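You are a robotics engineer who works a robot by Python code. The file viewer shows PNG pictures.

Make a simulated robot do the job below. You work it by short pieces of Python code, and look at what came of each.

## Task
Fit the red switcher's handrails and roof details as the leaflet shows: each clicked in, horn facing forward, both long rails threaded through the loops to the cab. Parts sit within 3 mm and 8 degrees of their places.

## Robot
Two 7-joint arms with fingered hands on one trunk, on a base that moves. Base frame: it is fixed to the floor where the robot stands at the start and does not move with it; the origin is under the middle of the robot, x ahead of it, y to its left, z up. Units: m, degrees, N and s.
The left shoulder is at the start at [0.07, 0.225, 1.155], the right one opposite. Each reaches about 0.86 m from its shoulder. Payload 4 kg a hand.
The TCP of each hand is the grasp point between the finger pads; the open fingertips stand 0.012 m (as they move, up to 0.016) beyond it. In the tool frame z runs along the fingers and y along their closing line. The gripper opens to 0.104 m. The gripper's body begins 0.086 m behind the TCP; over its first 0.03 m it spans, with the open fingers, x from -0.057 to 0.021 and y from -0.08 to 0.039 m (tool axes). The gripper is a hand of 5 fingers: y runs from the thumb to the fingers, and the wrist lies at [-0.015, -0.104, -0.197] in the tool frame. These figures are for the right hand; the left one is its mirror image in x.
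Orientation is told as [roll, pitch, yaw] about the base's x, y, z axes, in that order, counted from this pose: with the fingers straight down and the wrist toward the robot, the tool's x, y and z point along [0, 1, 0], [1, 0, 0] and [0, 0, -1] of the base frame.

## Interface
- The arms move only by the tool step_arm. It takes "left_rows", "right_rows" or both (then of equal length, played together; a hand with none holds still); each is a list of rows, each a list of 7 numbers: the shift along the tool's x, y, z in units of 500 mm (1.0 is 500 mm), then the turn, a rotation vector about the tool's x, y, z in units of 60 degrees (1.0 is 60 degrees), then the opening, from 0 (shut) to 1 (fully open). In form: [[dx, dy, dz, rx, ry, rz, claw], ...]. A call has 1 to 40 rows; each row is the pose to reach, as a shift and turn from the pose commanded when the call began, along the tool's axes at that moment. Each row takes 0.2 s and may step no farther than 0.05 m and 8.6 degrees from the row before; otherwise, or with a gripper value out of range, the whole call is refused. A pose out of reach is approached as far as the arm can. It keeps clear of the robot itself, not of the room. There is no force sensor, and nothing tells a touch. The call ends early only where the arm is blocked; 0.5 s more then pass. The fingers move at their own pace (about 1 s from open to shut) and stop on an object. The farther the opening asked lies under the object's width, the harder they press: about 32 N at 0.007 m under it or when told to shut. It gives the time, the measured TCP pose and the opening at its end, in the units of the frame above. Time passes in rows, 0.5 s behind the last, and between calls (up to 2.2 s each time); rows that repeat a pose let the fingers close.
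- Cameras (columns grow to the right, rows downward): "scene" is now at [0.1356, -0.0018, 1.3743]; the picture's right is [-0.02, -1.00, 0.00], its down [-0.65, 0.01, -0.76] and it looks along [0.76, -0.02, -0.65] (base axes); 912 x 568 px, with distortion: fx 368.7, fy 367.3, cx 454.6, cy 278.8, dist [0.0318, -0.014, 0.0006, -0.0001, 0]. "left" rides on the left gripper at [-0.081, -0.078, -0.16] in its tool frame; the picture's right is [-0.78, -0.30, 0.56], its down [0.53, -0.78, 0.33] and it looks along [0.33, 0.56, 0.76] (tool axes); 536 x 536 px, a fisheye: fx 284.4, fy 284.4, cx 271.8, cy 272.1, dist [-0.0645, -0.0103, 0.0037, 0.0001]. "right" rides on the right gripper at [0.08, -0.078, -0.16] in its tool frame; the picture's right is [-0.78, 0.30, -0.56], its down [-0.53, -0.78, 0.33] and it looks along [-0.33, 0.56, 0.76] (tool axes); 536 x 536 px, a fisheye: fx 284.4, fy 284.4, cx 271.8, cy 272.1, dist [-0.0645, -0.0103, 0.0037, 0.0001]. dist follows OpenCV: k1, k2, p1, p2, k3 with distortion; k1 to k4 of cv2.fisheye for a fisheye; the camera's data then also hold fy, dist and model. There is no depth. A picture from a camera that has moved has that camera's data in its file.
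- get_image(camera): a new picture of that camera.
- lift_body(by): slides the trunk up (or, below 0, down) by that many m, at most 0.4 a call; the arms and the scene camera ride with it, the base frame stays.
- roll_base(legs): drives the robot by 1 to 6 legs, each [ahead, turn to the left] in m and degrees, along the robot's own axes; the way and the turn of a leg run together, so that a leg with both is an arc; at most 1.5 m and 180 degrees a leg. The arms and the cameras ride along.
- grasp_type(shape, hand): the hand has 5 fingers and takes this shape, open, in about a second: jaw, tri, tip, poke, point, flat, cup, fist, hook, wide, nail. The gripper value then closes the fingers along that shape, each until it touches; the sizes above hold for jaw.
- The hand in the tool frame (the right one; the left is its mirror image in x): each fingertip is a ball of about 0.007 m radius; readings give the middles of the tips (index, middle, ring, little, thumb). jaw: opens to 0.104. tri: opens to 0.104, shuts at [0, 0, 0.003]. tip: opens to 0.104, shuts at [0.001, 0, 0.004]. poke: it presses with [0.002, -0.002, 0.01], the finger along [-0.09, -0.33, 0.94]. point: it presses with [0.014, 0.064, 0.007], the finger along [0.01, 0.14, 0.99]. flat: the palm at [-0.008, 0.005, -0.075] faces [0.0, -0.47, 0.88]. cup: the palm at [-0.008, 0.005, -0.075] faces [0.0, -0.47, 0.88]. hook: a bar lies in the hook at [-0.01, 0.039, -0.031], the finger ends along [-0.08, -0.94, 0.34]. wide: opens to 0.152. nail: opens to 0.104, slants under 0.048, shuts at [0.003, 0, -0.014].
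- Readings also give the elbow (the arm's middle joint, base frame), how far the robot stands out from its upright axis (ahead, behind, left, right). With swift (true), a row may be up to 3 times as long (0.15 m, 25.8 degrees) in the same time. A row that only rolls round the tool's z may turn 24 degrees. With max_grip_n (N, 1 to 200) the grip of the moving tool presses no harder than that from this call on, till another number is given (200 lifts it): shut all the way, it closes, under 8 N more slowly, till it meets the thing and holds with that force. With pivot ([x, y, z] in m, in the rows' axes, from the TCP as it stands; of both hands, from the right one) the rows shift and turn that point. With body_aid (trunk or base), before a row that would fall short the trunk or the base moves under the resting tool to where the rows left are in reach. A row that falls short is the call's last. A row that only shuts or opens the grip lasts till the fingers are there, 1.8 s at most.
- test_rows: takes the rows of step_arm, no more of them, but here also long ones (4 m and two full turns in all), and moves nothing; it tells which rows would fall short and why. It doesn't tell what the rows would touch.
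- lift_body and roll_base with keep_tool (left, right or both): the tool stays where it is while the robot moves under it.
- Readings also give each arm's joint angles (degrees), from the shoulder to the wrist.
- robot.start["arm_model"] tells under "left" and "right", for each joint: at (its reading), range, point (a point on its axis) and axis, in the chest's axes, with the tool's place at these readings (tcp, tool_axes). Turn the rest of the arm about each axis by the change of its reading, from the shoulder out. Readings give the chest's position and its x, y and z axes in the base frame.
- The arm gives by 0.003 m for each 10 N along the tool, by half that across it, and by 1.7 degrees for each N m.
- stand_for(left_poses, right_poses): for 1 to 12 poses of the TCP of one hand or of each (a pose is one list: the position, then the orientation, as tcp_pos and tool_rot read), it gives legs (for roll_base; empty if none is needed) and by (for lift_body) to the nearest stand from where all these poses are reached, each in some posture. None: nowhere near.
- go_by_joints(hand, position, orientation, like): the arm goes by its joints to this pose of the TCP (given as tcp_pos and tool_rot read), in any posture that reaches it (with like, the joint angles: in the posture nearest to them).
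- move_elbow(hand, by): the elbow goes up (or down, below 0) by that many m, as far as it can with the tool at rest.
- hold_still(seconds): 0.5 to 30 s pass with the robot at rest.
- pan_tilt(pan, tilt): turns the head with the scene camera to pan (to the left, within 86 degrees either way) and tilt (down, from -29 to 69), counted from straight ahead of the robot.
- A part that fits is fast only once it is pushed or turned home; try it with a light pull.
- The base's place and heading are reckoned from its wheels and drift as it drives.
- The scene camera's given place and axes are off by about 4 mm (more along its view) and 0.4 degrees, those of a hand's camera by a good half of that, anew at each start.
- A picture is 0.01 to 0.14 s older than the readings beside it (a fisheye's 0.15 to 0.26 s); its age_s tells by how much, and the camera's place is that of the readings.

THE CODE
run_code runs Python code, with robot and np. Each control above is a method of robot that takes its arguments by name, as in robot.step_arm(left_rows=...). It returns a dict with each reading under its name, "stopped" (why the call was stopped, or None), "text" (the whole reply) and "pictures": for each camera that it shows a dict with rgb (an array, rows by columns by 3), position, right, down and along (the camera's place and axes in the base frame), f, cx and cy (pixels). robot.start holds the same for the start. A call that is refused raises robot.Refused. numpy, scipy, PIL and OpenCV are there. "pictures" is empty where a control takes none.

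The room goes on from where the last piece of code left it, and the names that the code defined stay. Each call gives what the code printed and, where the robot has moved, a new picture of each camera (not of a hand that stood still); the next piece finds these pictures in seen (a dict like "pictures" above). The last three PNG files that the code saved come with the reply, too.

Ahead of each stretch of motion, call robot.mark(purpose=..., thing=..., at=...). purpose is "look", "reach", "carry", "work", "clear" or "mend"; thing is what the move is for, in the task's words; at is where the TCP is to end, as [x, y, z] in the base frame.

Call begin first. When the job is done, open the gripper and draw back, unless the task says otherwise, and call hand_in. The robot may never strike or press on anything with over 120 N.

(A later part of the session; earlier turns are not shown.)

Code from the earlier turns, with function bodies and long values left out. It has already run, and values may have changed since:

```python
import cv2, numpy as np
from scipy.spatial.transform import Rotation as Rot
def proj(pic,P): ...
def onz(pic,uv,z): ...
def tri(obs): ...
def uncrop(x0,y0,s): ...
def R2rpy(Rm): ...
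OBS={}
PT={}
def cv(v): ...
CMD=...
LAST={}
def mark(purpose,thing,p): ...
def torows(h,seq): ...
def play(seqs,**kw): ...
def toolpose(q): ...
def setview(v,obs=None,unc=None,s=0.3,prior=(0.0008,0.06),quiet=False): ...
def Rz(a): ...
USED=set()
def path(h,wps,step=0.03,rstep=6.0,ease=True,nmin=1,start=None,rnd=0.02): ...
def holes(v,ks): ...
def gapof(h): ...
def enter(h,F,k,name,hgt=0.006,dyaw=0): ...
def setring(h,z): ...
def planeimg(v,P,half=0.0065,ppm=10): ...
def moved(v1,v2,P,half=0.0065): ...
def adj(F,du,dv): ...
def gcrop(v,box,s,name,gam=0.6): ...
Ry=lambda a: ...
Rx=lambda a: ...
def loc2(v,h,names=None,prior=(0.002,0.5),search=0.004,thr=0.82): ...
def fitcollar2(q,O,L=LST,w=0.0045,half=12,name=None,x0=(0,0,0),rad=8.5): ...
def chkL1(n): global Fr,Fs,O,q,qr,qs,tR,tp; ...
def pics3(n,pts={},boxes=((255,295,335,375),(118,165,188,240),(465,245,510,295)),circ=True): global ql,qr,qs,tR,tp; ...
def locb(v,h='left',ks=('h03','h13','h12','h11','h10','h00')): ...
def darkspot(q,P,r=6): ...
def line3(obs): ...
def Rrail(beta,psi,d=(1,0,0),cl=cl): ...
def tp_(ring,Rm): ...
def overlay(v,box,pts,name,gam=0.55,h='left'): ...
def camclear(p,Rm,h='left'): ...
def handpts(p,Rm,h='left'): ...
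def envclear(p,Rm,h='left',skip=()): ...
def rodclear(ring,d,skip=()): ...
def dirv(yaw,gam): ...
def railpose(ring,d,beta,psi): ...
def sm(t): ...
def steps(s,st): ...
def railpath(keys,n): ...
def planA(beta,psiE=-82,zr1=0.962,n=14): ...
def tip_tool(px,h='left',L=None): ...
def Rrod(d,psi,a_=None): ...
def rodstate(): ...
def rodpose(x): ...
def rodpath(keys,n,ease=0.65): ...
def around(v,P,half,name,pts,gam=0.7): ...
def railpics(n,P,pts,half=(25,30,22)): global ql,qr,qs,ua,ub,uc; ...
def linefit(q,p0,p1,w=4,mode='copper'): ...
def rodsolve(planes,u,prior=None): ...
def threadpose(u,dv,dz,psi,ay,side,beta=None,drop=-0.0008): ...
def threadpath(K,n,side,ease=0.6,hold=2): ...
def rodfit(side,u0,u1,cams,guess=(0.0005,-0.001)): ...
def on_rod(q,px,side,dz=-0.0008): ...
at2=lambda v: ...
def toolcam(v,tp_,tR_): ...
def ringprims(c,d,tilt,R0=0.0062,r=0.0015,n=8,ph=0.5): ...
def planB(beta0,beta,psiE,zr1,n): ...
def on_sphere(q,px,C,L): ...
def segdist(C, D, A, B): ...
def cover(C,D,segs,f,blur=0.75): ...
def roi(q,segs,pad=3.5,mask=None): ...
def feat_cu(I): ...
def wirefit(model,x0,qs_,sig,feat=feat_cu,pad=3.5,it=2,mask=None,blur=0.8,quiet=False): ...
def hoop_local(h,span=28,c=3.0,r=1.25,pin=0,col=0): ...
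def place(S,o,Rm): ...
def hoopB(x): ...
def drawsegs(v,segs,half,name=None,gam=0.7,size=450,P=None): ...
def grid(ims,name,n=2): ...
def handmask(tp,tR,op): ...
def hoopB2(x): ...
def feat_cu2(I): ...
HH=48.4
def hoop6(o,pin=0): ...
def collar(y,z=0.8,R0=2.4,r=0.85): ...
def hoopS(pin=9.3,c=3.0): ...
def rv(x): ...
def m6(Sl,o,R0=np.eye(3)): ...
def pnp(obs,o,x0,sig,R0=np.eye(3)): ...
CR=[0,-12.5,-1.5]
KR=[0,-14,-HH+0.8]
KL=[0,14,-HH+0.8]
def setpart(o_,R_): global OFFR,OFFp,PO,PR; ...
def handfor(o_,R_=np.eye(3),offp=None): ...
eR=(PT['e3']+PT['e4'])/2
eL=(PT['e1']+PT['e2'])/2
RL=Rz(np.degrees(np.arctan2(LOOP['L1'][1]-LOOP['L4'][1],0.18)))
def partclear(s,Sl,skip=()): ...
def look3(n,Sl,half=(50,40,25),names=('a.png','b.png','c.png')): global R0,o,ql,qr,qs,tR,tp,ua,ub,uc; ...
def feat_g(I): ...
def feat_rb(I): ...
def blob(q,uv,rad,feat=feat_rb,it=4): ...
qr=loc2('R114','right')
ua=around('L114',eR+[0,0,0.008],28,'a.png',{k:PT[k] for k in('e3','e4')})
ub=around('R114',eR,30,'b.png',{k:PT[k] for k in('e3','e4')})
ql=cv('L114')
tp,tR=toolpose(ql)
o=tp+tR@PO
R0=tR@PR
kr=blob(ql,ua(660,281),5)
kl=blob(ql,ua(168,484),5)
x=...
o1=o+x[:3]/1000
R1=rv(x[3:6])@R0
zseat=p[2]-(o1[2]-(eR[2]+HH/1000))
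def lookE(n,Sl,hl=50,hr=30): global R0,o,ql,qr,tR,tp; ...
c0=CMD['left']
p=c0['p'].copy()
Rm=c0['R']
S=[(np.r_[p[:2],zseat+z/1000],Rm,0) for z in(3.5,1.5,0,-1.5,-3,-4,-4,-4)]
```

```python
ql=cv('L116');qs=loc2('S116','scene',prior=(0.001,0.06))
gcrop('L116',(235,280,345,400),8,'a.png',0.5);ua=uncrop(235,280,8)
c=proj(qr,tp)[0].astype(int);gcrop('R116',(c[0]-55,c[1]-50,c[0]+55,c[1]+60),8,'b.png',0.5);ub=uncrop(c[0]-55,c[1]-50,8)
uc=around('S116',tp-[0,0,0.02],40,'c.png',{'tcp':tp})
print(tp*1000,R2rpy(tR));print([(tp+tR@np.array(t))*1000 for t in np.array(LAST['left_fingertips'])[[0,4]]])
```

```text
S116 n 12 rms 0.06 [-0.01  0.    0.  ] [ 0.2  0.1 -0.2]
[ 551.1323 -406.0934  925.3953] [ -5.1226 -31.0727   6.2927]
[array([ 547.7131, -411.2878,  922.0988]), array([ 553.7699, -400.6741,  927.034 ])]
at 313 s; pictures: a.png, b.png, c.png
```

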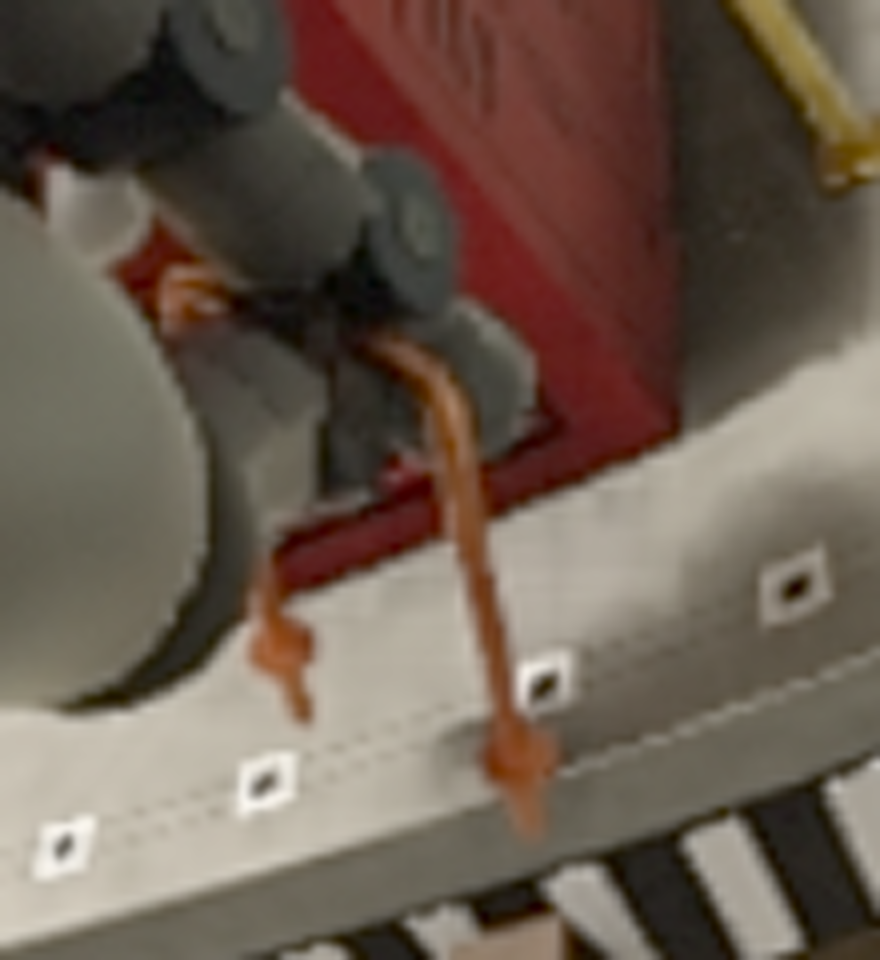

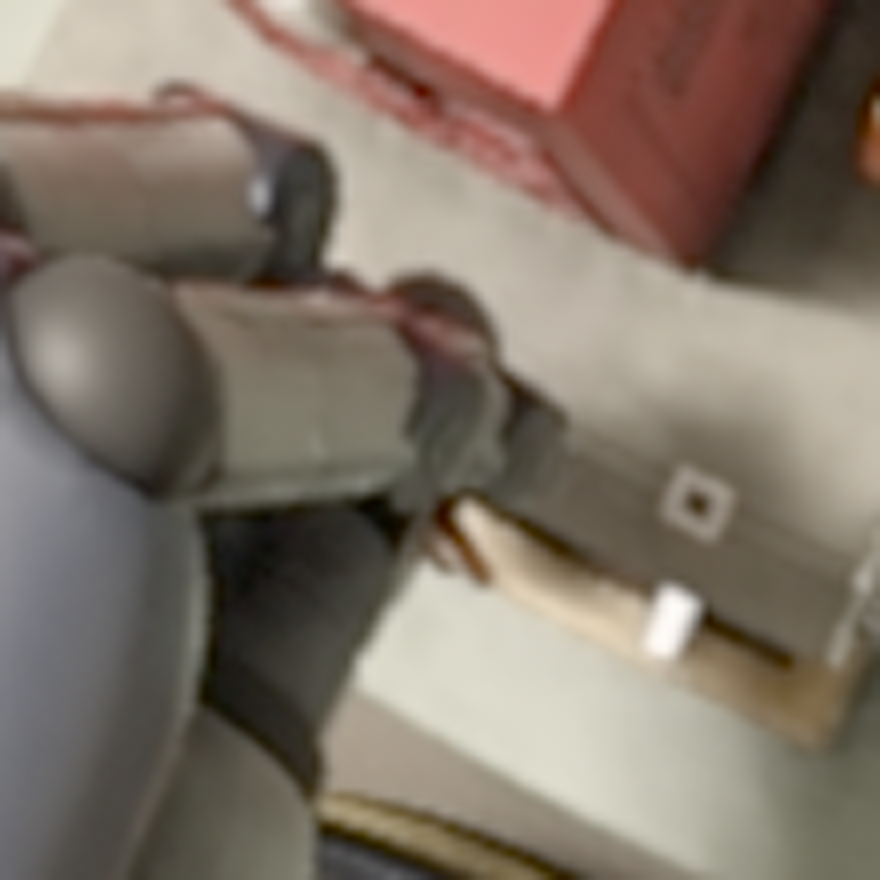

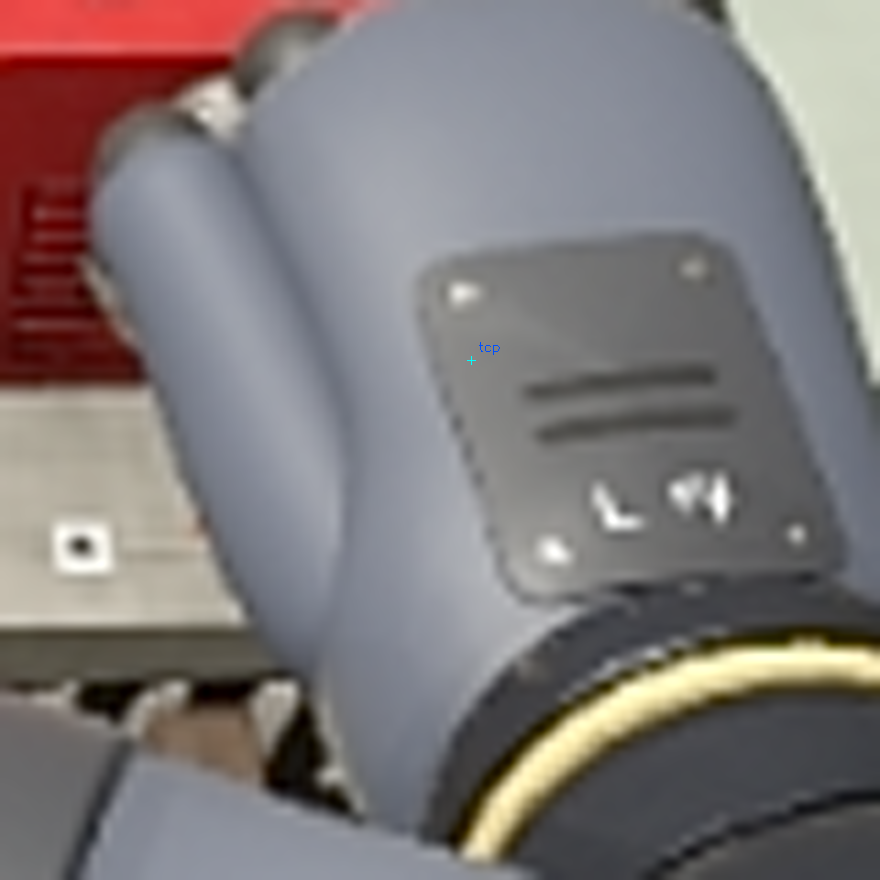

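```python
CLf=[0,12.5,-1.5];TR_=[0,-14,-HH-9.8];TL_=[0,14,-HH-9.8]
o=tp+tR@np.array([0,0,-0.012])
obs=[(ql,CR,ua(430,372),0.6),(ql,CLf,ua(180,285),0.7),(ql,KR,blob(ql,ua(520,765),5),0.3),(ql,KL,blob(ql,ua(281,648),5),0.3),(ql,TR_,ua(533,830),0.6),(ql,TL_,ua(302,714),0.6)]
for x0 in ([0,0,0,10,10,-35],[0,0,0,20,-10,-30],[0,0,0,0,20,-50]):
    x=pnp(obs,o,np.array(x0,float),np.array([6,6,6,40,40,40.]))
    o1=o+x[:3]/1000;R1=rv(x[3:6]);print(o1*1000,'tool',(tR.T@(o1-tp)*1000).round(1),[((o1+R1@np.array(t)/1000)*1000).round(1) for t in(TR_,TL_)])
sg=place(hoopS(),o1,R1);grid([drawsegs('L116',sg,50)[0],drawsegs('R116',sg,45)[0],drawsegs('S116',sg,30)[0]],'a.png')
```

```text
pnp [ -1.74  -4.26   3.66  22.83   8.26 -33.96] sd [1.39 0.79 1.09 0.42 0.63 0.63] res [-0.8  0.6  1.  -0.7  0.4 -0.1 -0.3  0.2 -0.3 -0.5 -0.   0.4]
[ 543.1433 -409.9691  939.2875] tool [ -4.4   0.  -15.9] [array([ 534.1, -397. ,  881.6]), array([ 550. , -375.8,  890.6])]
pnp [ -1.75  -4.27   3.66  22.83   8.25 -33.96] sd [1.39 0.79 1.09 0.42 0.63 0.63] res [-0.8  0.6  1.  -0.7  0.4 -0.1 -0.3  0.2 -0.3 -0.5 -0.   0.4]
[ 543.1359 -409.9719  939.2908] tool [ -4.4  -0.  -15.9] [array([ 534.1, -397. ,  881.6]), array([ 550. , -375.8,  890.6])]
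pnp [ -1.74  -4.26   3.65  22.83   8.26 -33.97] sd [1.39 0.79 1.09 0.42 0.63 0.63] res [-0.8  0.6  1.  -0.7  0.4 -0.1 -0.3  0.2 -0.3 -0.5 -0.   0.4]
[ 543.146  -409.968   939.2871] tool [ -4.4   0.  -15.9] [array([ 534.1, -397. ,  881.6]), array([ 550. , -375.8,  890.6])]
at 313 s; pictures: a.png
```

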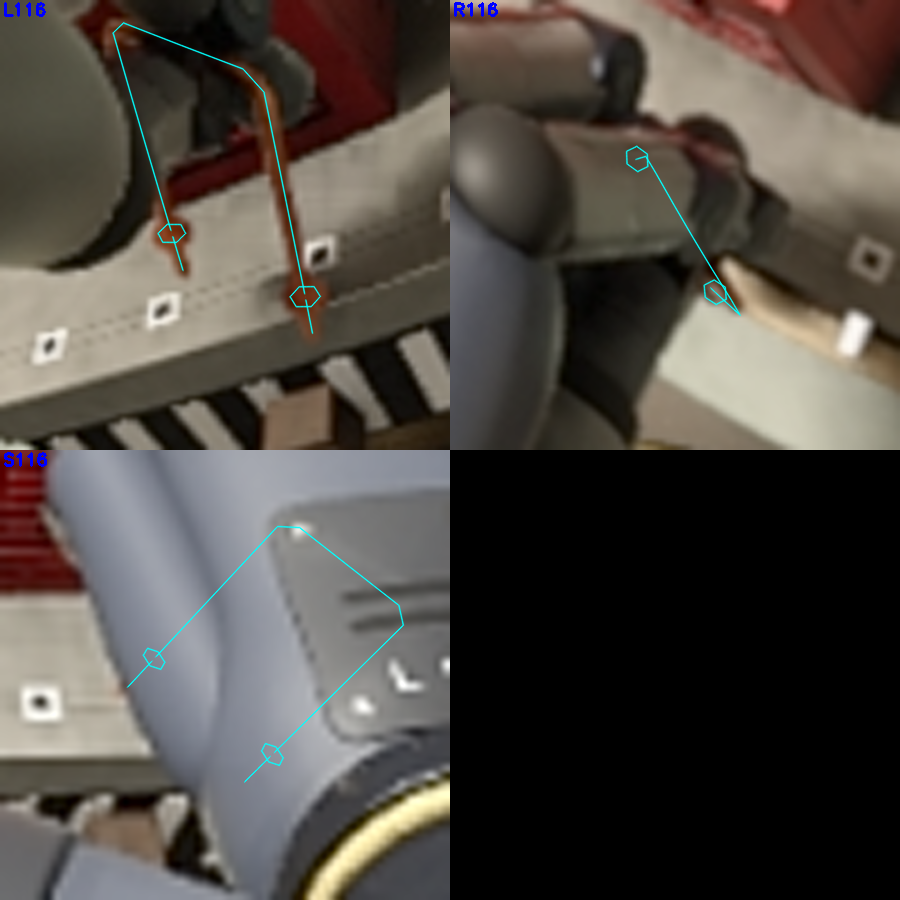

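```python
setpart(o1,R1);print('PO',PO*1000,'axes in tool',PR.round(2))
legs=[(PO*1000+PR@np.array([0,y,0]),PO*1000+PR@np.array([0,y,-HH])) for y in(14,-14)];bar=(PO*1000+PR@np.array([0,14,0]),PO*1000+PR@np.array([0,-14,0]))
def pseg(P,A,B):
    e=B-A;s=np.clip((P-A)@e/(e@e),0,1);return np.linalg.norm(P-A-s*e)
for f in(0,0.25,0.5,0.75,1,1.3,1.6):
    I=np.array([-4.7,-5.1,2.4])*(1-min(f,1))+np.array([-0.5,7,5.5])*min(f,1)+[0,max(f-1,0)*12,0];Th=np.array([5.1,3.6,1.0])*(1-min(f,1))+np.array([0,-7,4.2])*min(f,1)-[0,max(f-1,0)*12,0]
    Ic=[I+t*np.array([0,10,-13]) for t in(0,.5,1)];Tc=[Th+t*np.array([0,-12,-14]) for t in(0,.5,1)]
    print(f,'index',[round(min(pseg(P,*l) for P in Ic)-6.3-1.15,1) for l in legs+[bar]],'thumb',[round(min(pseg(P,*l) for P in Tc)-7.3-1.15,1) for l in legs+[bar]])
for nm,e_ in(('R',eR),('L',eL)):
    T=handfor(e_+[0,0,(HH+10.5+6)/1000],RL);T2=handfor(e_+[0,0,HH/1000],RL);print(nm,T[0]*1000,R2rpy(T[1]),envclear(T2[0],T2[1]))
    S=path('left',[T,T2]);print(len(S),robot.test_rows(left_rows=torows('left',S))['text'][:300])
print(LAST['left_joint angles'])
```

```text
PO [ -4.4118   0.007  -15.8843] axes in tool [[-0.55  0.69 -0.47]
 [ 0.53  0.72  0.45]
 [ 0.65 -0.   -0.76]]
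0 index [np.float64(4.9), np.float64(6.3), np.float64(-1.1)] thumb [np.float64(0.7), np.float64(8.0), np.float64(4.6)]
0.25 index [np.float64(3.5), np.float64(9.5), np.float64(0.4)] thumb [np.float64(2.3), np.float64(5.7), np.float64(5.6)]
0.5 index [np.float64(3.0), np.float64(12.7), np.float64(1.8)] thumb [np.float64(4.4), np.float64(3.6), np.float64(6.7)]
0.75 index [np.float64(3.5), np.float64(16.0), np.float64(3.3)] thumb [np.float64(6.7), np.float64(1.8), np.float64(7.8)]
1 index [np.float64(4.9), np.float64(19.2), np.float64(4.9)] thumb [np.float64(9.1), np.float64(-0.8), np.float64(9.0)]
1.3 index [np.float64(7.2), np.float64(22.4), np.float64(7.2)] thumb [np.float64(10.9), np.float64(-2.8), np.float64(11.2)]
1.6 index [np.float64(9.9), np.float64(25.6), np.float64(9.9)] thumb [np.float64(13.1), np.float64(-3.4), np.float64(13.1)]
R [ 565.5698 -406.1259  928.3573] [-32.0499 -26.9446  53.7847] {'cab': 251, 'roof': 253, 'roof2': 253, 'hood': 2, 'table': 100, 'deck': 21, 'stL': 60, 'stR': 27, 'board': 185, 'parts': 182, 'hoops': 350, 'lamp': 2}
11 left hand would fall short: row 6, 7, 8, 9, 10, 11 (row 6: the arm would meet the robot's body; short by 0.001 m and 5.0 degrees; no clear posture reaches the last pose from here; it does with the base -0.1 m ahead and 0.0 to the left and the trunk moved by -0.15; it does with the tool turned by [-2
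L [ 565.7018 -344.1261  928.3573] [-32.0499 -26.9446  53.7847] {'cab': 250, 'roof': 253, 'roof2': 253, 'hood': 2, 'table': 100, 'deck': 21, 'stL': 18, 'stR': 76, 'board': 135, 'parts': 131, 'hoops': 294, 'lamp': 19}
11 left hand would fall short: row 9, 10, 11 (row 9: joint 6, 7 at its end (1 is at the shoulder); short by 0.004 m and 2.0 degrees; the last pose is in reach with the trunk moved by -0.15 m; with body_aid the robot looks for a place from which the rows are in reach)
left fingertips at the last pose, a
[67.8, -8.6, -96.3, 104.7, 0.7, -115.2, 101.9]
at 313 s; pictures: scene
```

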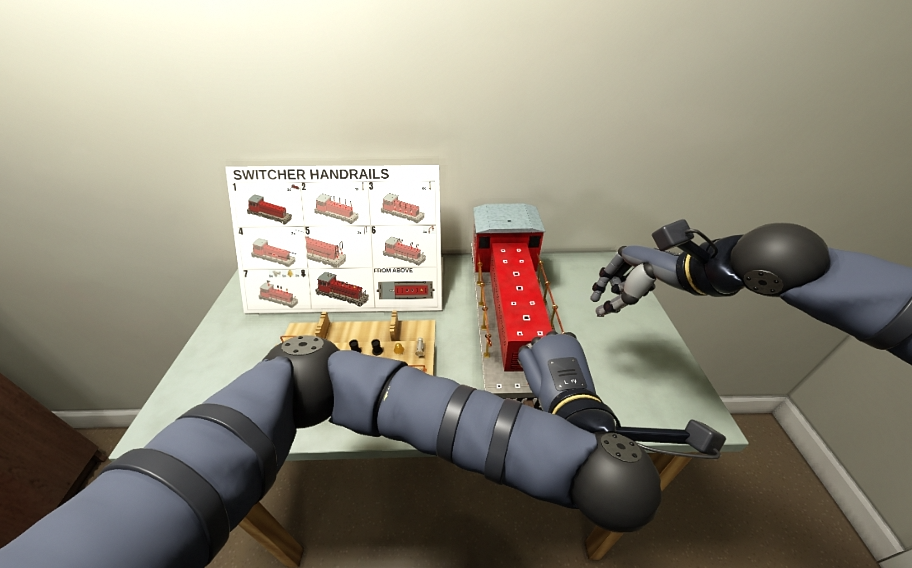

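```python
hB=np.array([0.6741,-0.0337,0.8172])
for nm,Rp in(('same',np.eye(3)),('flip',Rz(180))):
    T=handfor(hB+[0,0,(HH+10.5+8)/1000],Rp);T2=handfor(hB+[0,0,HH/1000],Rp);print(nm,T[0]*1000,R2rpy(T[1]),envclear(T2[0],T2[1]))
    c0=CMD['left'];Rmid=c0['R']@Rot.from_rotvec(0.6*Rot.from_matrix(c0['R'].T@T[1]).as_rotvec()).as_matrix()
    S=path('left',[(c0['p']+[-0.01,0,0.025],None,0),(np.array([0.54,-0.27,0.96]),None,0),(np.array([0.63,-0.1,0.93]),Rmid,0),T,T2],step=0.04,rstep=8);print(len(S),robot.test_rows(left_rows=torows('left',S))['text'][:400])
    for nm2,e_ in(('R',eR),('L',eL)):
        if nm=='flip':
            T=handfor(e_+[0,0,HH/1000],Rp);print(nm2,envclear(T[0],T[1]),robot.test_rows(left_rows=torows('left',path('left',[T],rstep=8)))['text'][:300])
```

```text
same [684.0434 -30.6413 870.3925] [-32.0504 -26.9446  53.907 ] {'cab': 285, 'roof': 279, 'roof2': 294, 'hood': 180, 'table': 40, 'deck': 175, 'stL': 152, 'stR': 267, 'board': 21, 'parts': -7, 'hoops': -9, 'lamp': 204}
17 every row is in reach
left fingertips at the last pose, as now bent (base frame): [[0.678, 0.101, 0.851], [0.631, 0.103, 0.891], [0.615, 0.11, 0.887], [0.604, 0.115, 0.885], [0.674, 0.112, 0.852]]
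flip [668.1004 -36.6111 870.3925] [ -32.0666  -26.515  -126.0857] {'cab': 245, 'roof': 248, 'roof2': 272, 'hood': 264, 'table': 40, 'deck': 234, 'stL': 231, 'stR': 349, 'board': 21, 'parts': -7, 'hoops': -8, 'lamp': 318}
31 left hand would fall short: row 25, 26, 27, 28, 29, 30, 31 (row 25: joint 6 at its end (1 is at the shoulder); short by 0.012 m and 8.0 degrees; no clear posture reaches the last pose from here; it does with the base 0.2 m ahead and 0.0 to the left; with body_aid the robot looks for a place from which the rows are in reach)
left fingertips at the last pose, as now bent (base frame): [[0.659, 0.104
R {'cab': 48, 'roof': 43, 'roof2': 41, 'hood': -26, 'table': 100, 'deck': 21, 'stL': 28, 'stR': -4, 'board': 174, 'parts': 161, 'hoops': 281, 'lamp': -5} left hand would fall short: row 23, 24, 25 (row 23: the arm is stretched; short by 0.001 m and 4.0 degrees; no clear posture reaches the last pose from here; it does with the base 0.1 m ahead and 0.0 to the left; it does with the tool turned by [6.0, -29.0, -1.0] degrees about the base axes; with bo
L {'cab': 52, 'roof': 46, 'roof2': 54, 'hood': -26, 'table': 100, 'deck': 21, 'stL': -14, 'stR': 43, 'board': 128, 'parts': 119, 'hoops': 233, 'lamp': -3} every row is in reach
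left fingertips at the last pose, as now bent (base frame): [[0.606, -0.227, 0.912], [0.653, -0.229, 0.951], [0.669, -0.236, 0.947], [0.68, -0.241, 0.945], [0.61, -0.238, 0.912]]
at 313 s; pictures: scene
```

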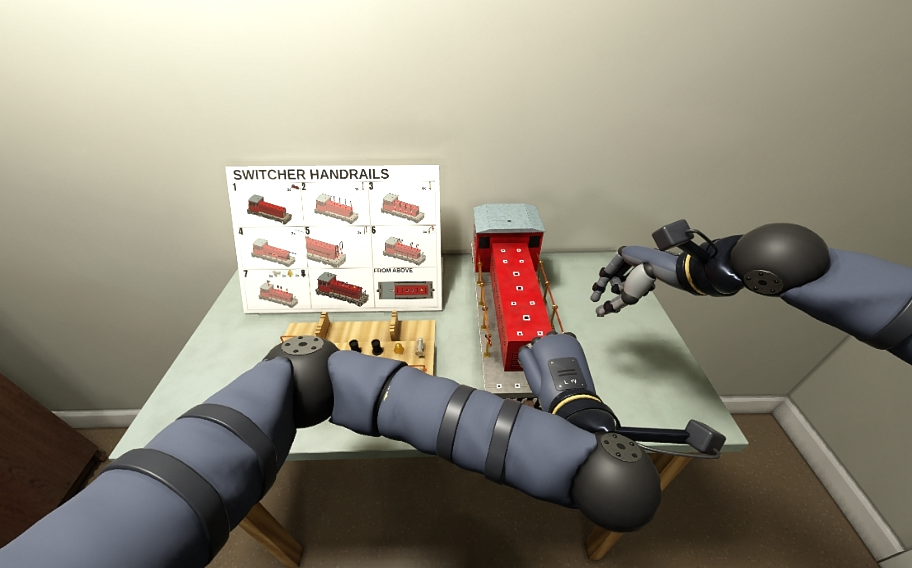

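```python
offB2=np.array([-0.0015,-0.0003,-0.0008])
T=handfor(hB+[0,0,(HH+10.5+7)/1000],np.eye(3),offB2);c0=CMD['left']
def Rb(f): return c0['R']@Rot.from_rotvec(f*Rot.from_matrix(c0['R'].T@T[1]).as_rotvec()).as_matrix()
S=path('left',[(c0['p']+[-0.002,0.004,0.022],None,0),(np.array([0.548,-0.28,0.955]),Rb(0.1),0),(np.array([0.62,-0.14,0.925]),Rb(0.6),0),(T[0]+[-0.012,-0.02,0.025],Rb(0.97),0),T],step=0.03,rstep=5);S+=[T]*2
print(len(S),steps(S,(c0['p'],c0['R'])));print([min(envclear(s[0],s[1],skip=('hoops','parts')).items(),key=lambda k:k[1]) for s in S]);print([partclear(s,hoopS(),('hoops',)) for s in S])
print(robot.test_rows(left_rows=torows('left',S))['text'][:100])
```

```text
23 [(8, np.float64(0.0)), (12, np.float64(0.0)), (15, np.float64(0.5)), (19, np.float64(0.6)), (21, np.float64(0.7)), (24, np.float64(0.8)), (25, np.float64(0.9)), (26, np.float64(1.7)), (28, np.float64(3.6)), (29, np.float64(3.7)), (29, np.float64(3.7)), (29, np.float64(3.7)), (28, np.float64(3.6)), (27, np.float64(3.7)), (25, np.float64(3.7)), (24, np.float64(3.4)), (21, np.float64(3.1)), (19, np.float64(2.7)), (15, np.float64(0.8)), (12, np.float64(0.5)), (8, np.float64(0.3)), (0, np.float64(0.0)), (0, np.float64(0.0))]
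[('hood', 12), ('hood', 14), ('lamp', 9), ('lamp', 9), ('hood', 16), ('hood', 24), ('stL', 38), ('stL', 48), ('stL', 61), ('stL', 80), ('stL', 100), ('board', 101), ('board', 96), ('board', 89), ('board', 82), ('board', 76), ('board', 70), ('board', 65), ('board', 54), ('board', 45), ('board', 39), ('board', 39), ('board', 39)]
[('deck', 11), ('lamp', 20), ('lamp', 21), ('lamp', 26), ('deck', 28), ('deck', 29), ('deck', 36), ('deck', 53), ('parts', 66), ('parts', 53), ('parts', 45), ('parts', 40), ('parts', 35), ('parts', 28), ('parts', 21), ('parts', 15), ('parts', 9), ('parts', 4), ('parts', -2), ('parts', -2), ('parts', -2), ('parts', -2), ('parts', -2)]
every row is in reach
left fingertips at the last pose, as now bent (base frame): [[0.678, 0.101, 0.
at 313 s; pictures: scene
```

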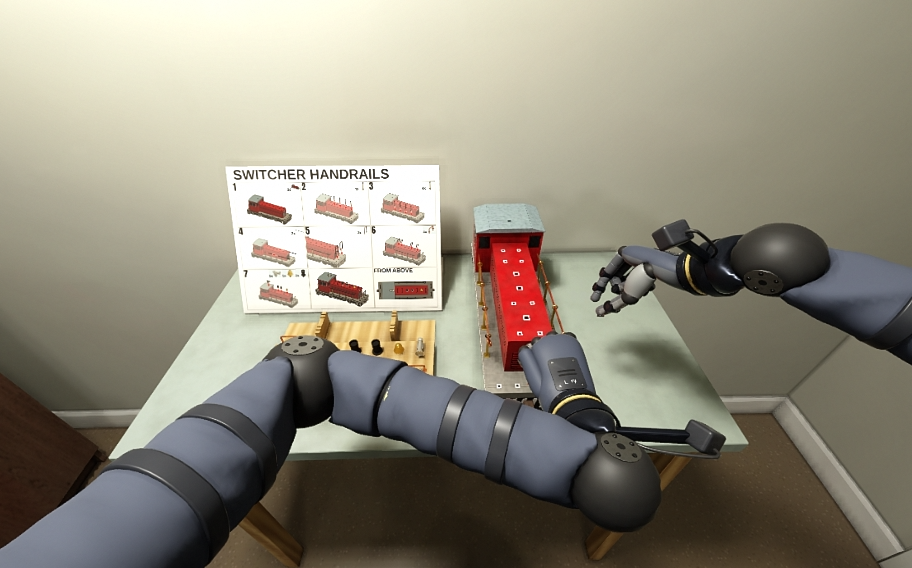

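```python
S=path('left',[(c0['p']+[-0.008,0.002,0.022],None,0),(np.array([0.545,-0.28,0.955]),Rb(0.1),0),(np.array([0.62,-0.14,0.928]),Rb(0.6),0),(T[0]+[-0.012,-0.016,0.028],Rb(0.97),0),T],step=0.03,rstep=5);S+=[T]*2
mark('mend','first end rail',T[0]);r=play({'left':S});print(gapof('left'),np.round(np.array(LAST['left_fingertips'])[[0,4]]*1000,1))
ql=locb('L117');tp,tR=toolpose(ql);print('tool-cmd',(tp-CMD['left']['p'])*1000)
qr=loc2('R117','right');qs=loc2('S117','scene',prior=(0.001,0.06))
o=tp+tR@PO;R0=tR@PR;sg=place(hoopS(),o,R0);print(o*1000)
ua=drawsegs('L117',sg,55,'a.png',size=900)[1];ub=drawsegs('R117',sg,25,'b.png',size=900)[1];uc=drawsegs('S117',sg,25,'c.png',size=900)[1]
```

```text
left cmd [683.6 -30.4 869.8] [-32.1 -26.9  53.9] err [-0.9 -0.3 -0.1] [0.15 0.28 0.05] w 0.0 t 318.1
0.014817219712213218 [[-5.3 -5.6  0.1]
 [ 4.4  5.5 -1.4]]
h03 [2.52 0.06] h13 [ 1.76 -0.55] h12 [ 1.   -0.51] h11 [ 1.1  -0.43] h10 [ 0.99 -0.72] h00 None 
L117 
L117 n 5 rms 0.26 [-0.22  0.08  0.07] [-0.3  1.4 -0.2]
tool-cmd [-1.3613 -1.5805 -1.7568]
R117 n 15 rms 0.05 [ 0.05  0.08 -0.14] [ 0.7 -0.7 -1.2]
S117 n 12 rms 0.07 [-0.02  0.   -0.  ] [ 0.6 -0.  -0.2]
[674.26   -35.023  882.1461]
at 318 s; pictures: scene, left, a.png, b.png, c.png
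```

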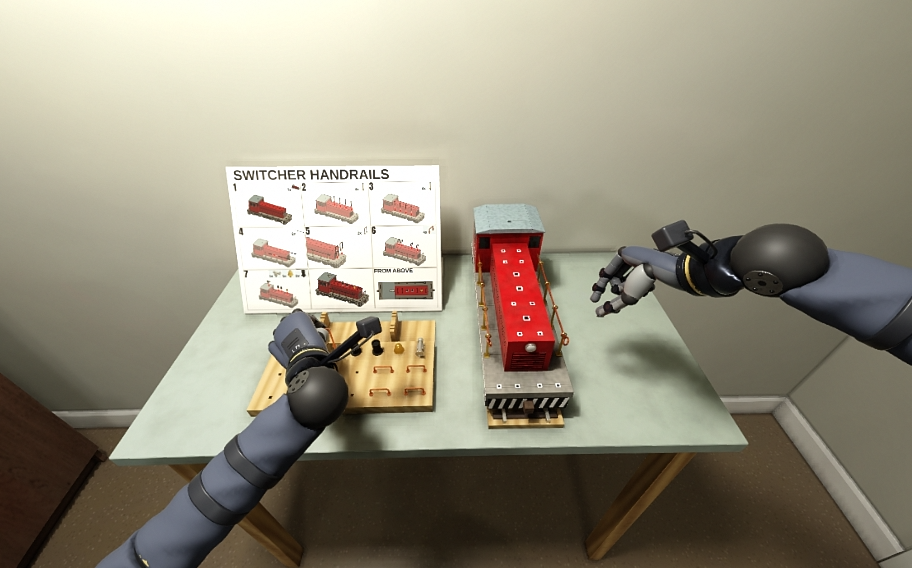

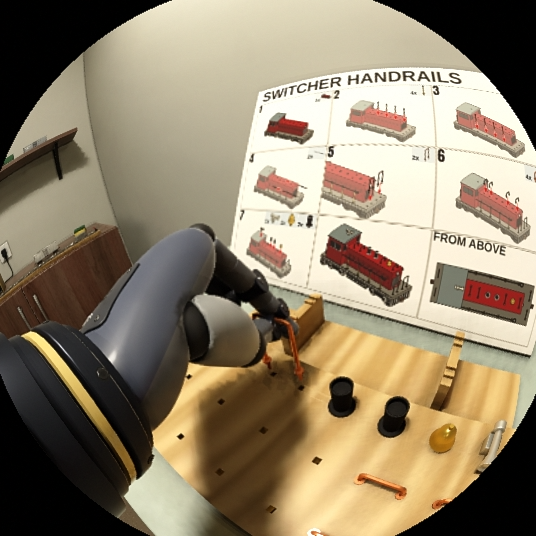

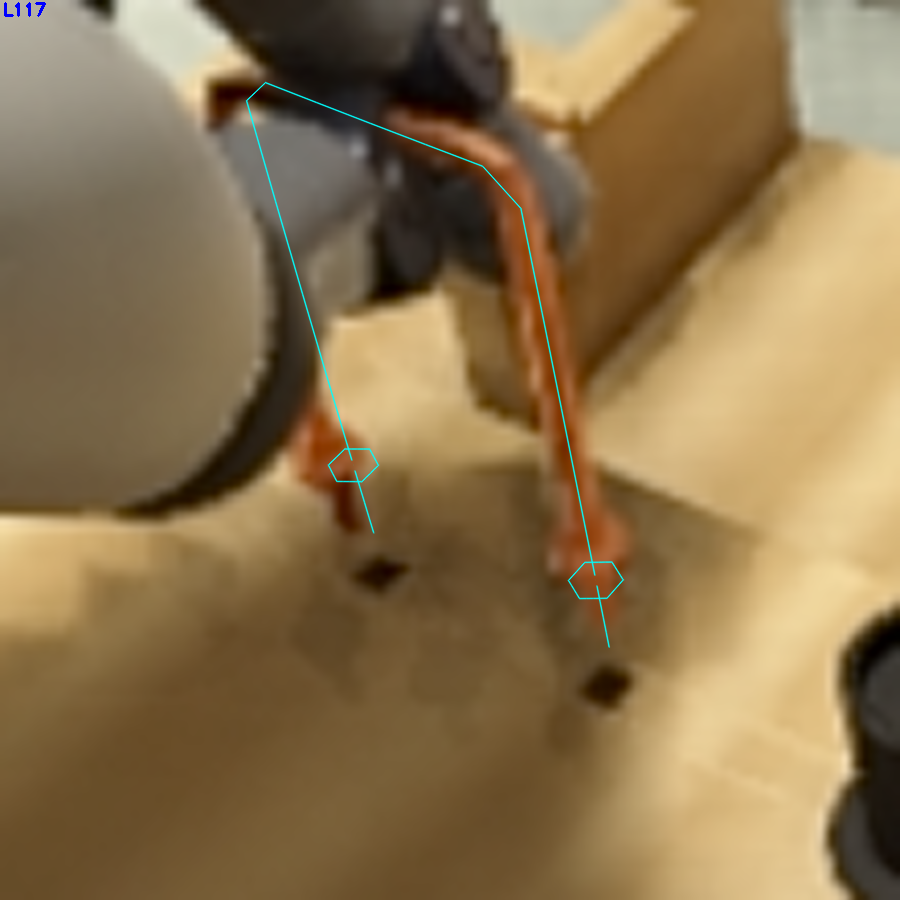

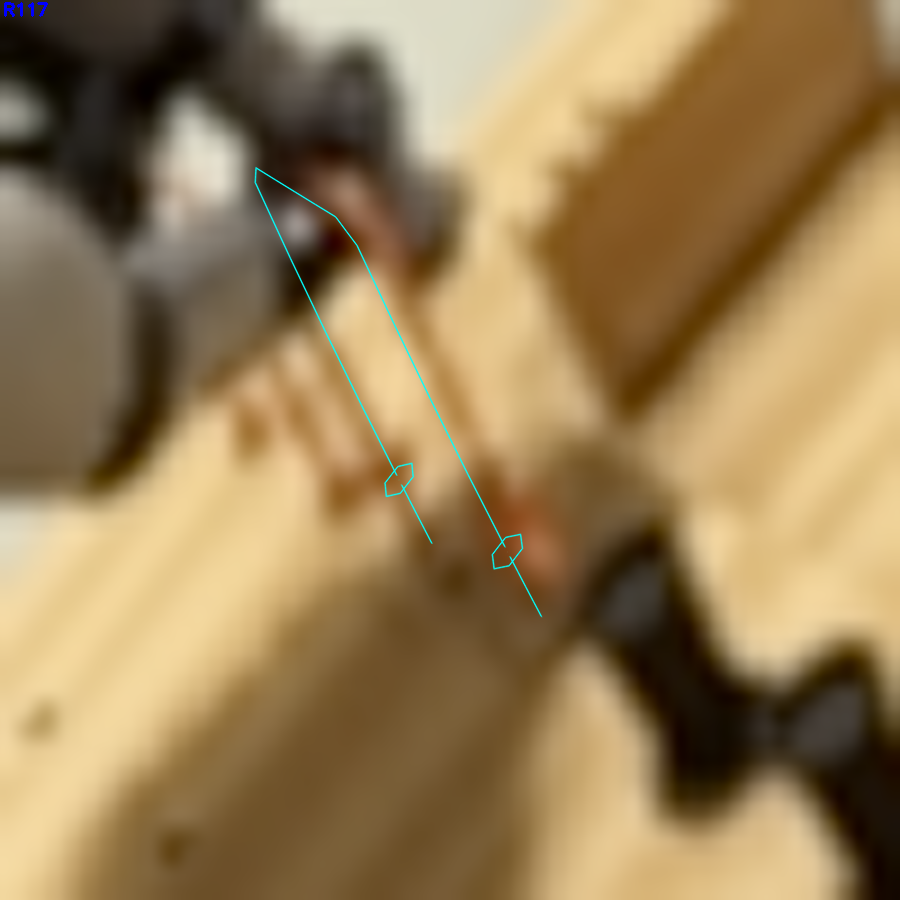

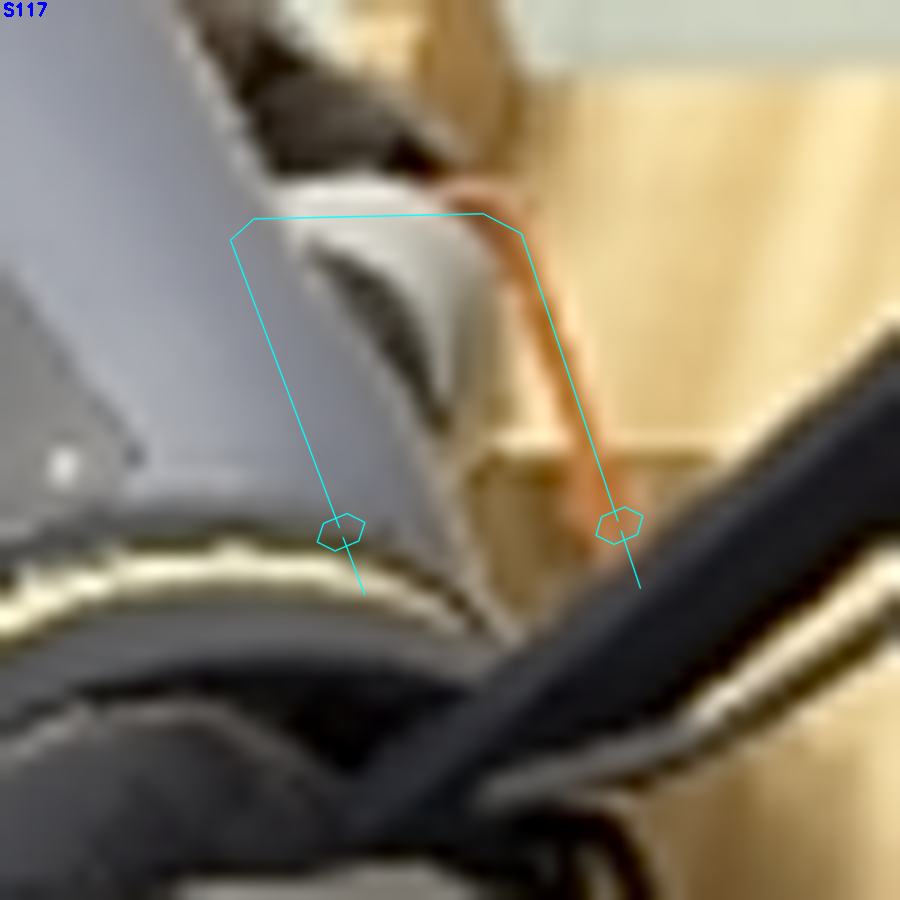

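```python
PT['p2a']=np.array([0.6741,-0.0197,0.8172]);PT['p2b']=np.array([0.6741,-0.0477,0.8172])
q0=cv('L112')
for k in('p2a','p2b'): uv=darkspot(q0,PT[k]);print(k,onz(q0,uv,0.8172)*1000)
OBS.pop(('L117','h03'),None);OBS[('L117','p2a')]=(ua(380,574),0.2);OBS[('L117','p2b')]=(ua(607,686),0.2);holes('L117',['h03','h02','h01']);OBS.pop(('L117','h03'),None)
setview('L117',prior=(0.002,0.2));ql=cv('L117');tp,tR=toolpose(ql);print('tool-cmd',(tp-CMD['left']['p'])*1000,[(k,(proj(ql,PT[k])[0]-OBS[(v,k)][0]).round(2)) for v,k in OBS if v=='L117'])
o=tp+tR@PO;R0=tR@PR
obs=[(ql,CR,ua(497,158),0.6),(ql,CLf,ua(228,95),0.8),(ql,KR,ua(589,549),0.3),(ql,KL,ua(328,458),0.4),(ql,TL_,ua(350,522),0.5),(ql,TR_,ua(604,618),0.8),(qr,KR,ub(513,517),0.6),(qr,KL,ub(388,465),0.7),(qr,CR,ub(360,200),0.7),(qs,CR,uc(497,200),0.5),(qs,KR,uc(603,498),0.5)]
x=pnp(obs,o,np.zeros(6),np.array([4,4,4,10,10,10.]),R0);o1=o+x[:3]/1000;R1=rv(x[3:6])@R0;print(o1*1000,np.degrees(Rot.from_matrix(R1).as_rotvec()))
for t,k in((TL_,'p2a'),(TR_,'p2b')): print(k,(o1+R1@(np.array(t)-[0,0,0.7])/1000-PT[k])*1000)
sg=place(hoopS(),o1,R1);grid([drawsegs('L117',sg,50)[0],drawsegs('R117',sg,25)[0],drawsegs('S117',sg,25)[0]],'a.png')
```

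```text
p2a [[674.2709 -19.894  817.2   ]]
p2b [[674.2383 -47.8629 817.2   ]]
h03 [0.51 0.16] h02 [-0.06 -0.21] h01 [-0.05 -0.3 ] 
L117 n 8 rms 0.14 [-0.14 -0.06  0.04] [-0.3  0.9 -0.5]
tool-cmd [-1.4686 -1.6797 -1.6864] [('h13', array([-0.06, -0.03])), ('h12', array([ 0.41, -0.06])), ('h11', array([ 0.04, -0.18])), ('h10', array([-0.06,  0.07])), ('p2a', array([-0.17,  0.05])), ('p2b', array([0.05, 0.15])), ('h02', array([-0.15, -0.  ])), ('h01', array([0.01, 0.08]))]
pnp [ 0.33  1.52  0.66  0.82 -0.67  6.97] sd [0.78 0.77 0.91 0.43 0.54 0.75] res [ 0.2  0.5  0.4 -1.3  0.5 -0.6 -0.  -0.5 -0.1  1.1 -0.1 -0.1 -0.3  0.6 -0.4  0.8 -0.9  0.8 -0.8  0.7 -0.2  0.6]
[674.4704 -33.6397 882.8664] [ 1.0937 -0.6229  7.0771]
p2a [-0.7865  1.1119  7.0377]
p2b [2.6659 1.3303 6.5234]
at 318 s; pictures: a.png
```

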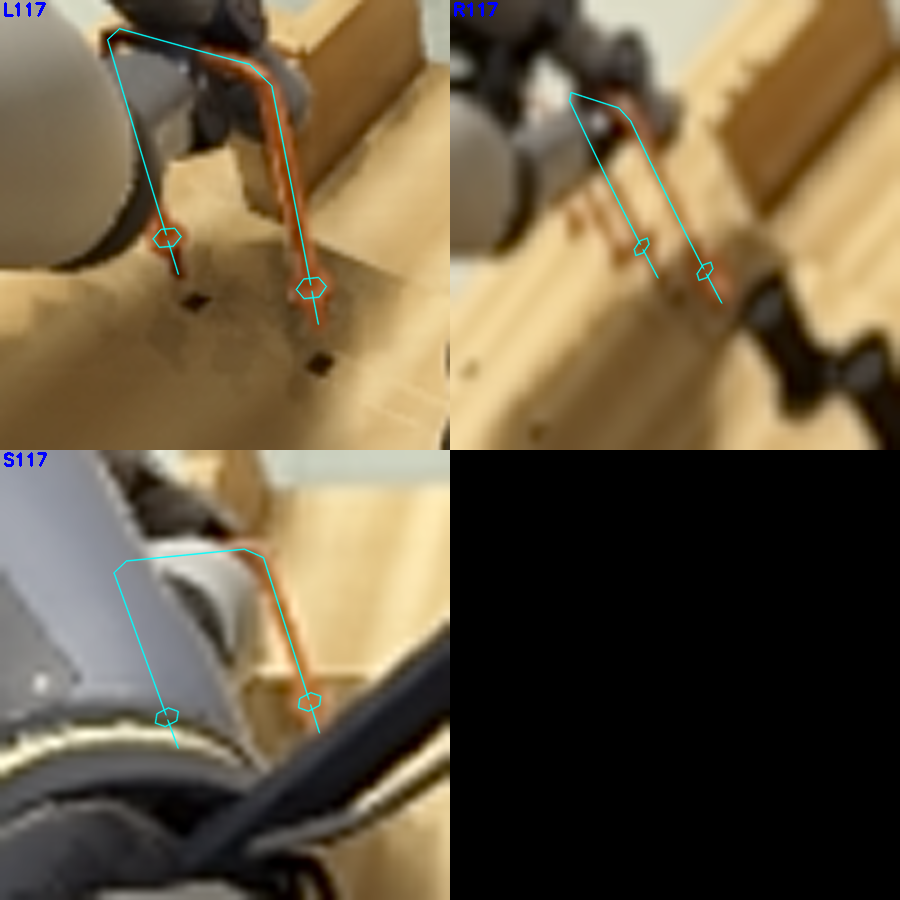

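```python
hB=np.array([0.6742,-0.0338,0.8172]);setpart(o1,R1);T=handfor(hB+[0,0,(HH+10.5+3)/1000]);print((T[0]-CMD['left']['p'])*1000)
S=path('left',[T],nmin=3)+[T]*2;r=play({'left':S});print(gapof('left'),np.round(np.array(LAST['left_fingertips'])[[0,4]]*1000,1))
ql=locb('L118',ks=('h13','h12','h11','h10','h02','h01'));tp,tR=toolpose(ql);print('tool-cmd',(tp-CMD['left']['p'])*1000)
qr=loc2('R118','right');qs=loc2('S118','scene',prior=(0.001,0.06))
o=tp+tR@PO;R0=tR@PR;sg=place(hoopS(),o,R0);print(o*1000)
ua=drawsegs('L118',sg,40,'a.png',size=900,P=hB+[0,0,0.015])[1];ub=drawsegs('R118',sg,25,'b.png',size=900)[1];uc=drawsegs('S118',sg,25,'c.png',size=900)[1]
```

```text
[-0.3163 -1.3847 -3.8671]
left cmd [683.3 -31.8 865.9] [-32.3 -25.7  46.9] err [-0.8 -0.1 -0.6] [ 0.04 -0.06  0.16] w 0.0 t 319.5
0.014817219712213218 [[-5.3 -5.6  0.1]
 [ 4.4  5.5 -1.4]]
h13 [ 2.08 -2.8 ] h12 [ 1.26 -2.91] h11 [ 1.5  -2.47] h10 [ 2.38 -2.44] h02 [ 1.49 -2.42] h01 [ 1.42 -2.17] 
L118 
L118 n 6 rms 0.28 [-0.06 -0.34  0.15] [-1.2 -0.5 -1.6]
tool-cmd [-2.3278 -1.4837 -0.6383]
R118 n 15 rms 0.05 [ 0.05  0.1  -0.13] [ 0.7 -0.7 -1.2]
S118 n 12 rms 0.07 [-0.02 -0.   -0.  ] [ 0.5 -0.  -0.2]
[673.287  -33.6321 880.1199]
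at 320 s; pictures: scene, left, a.png, b.png, c.png
```

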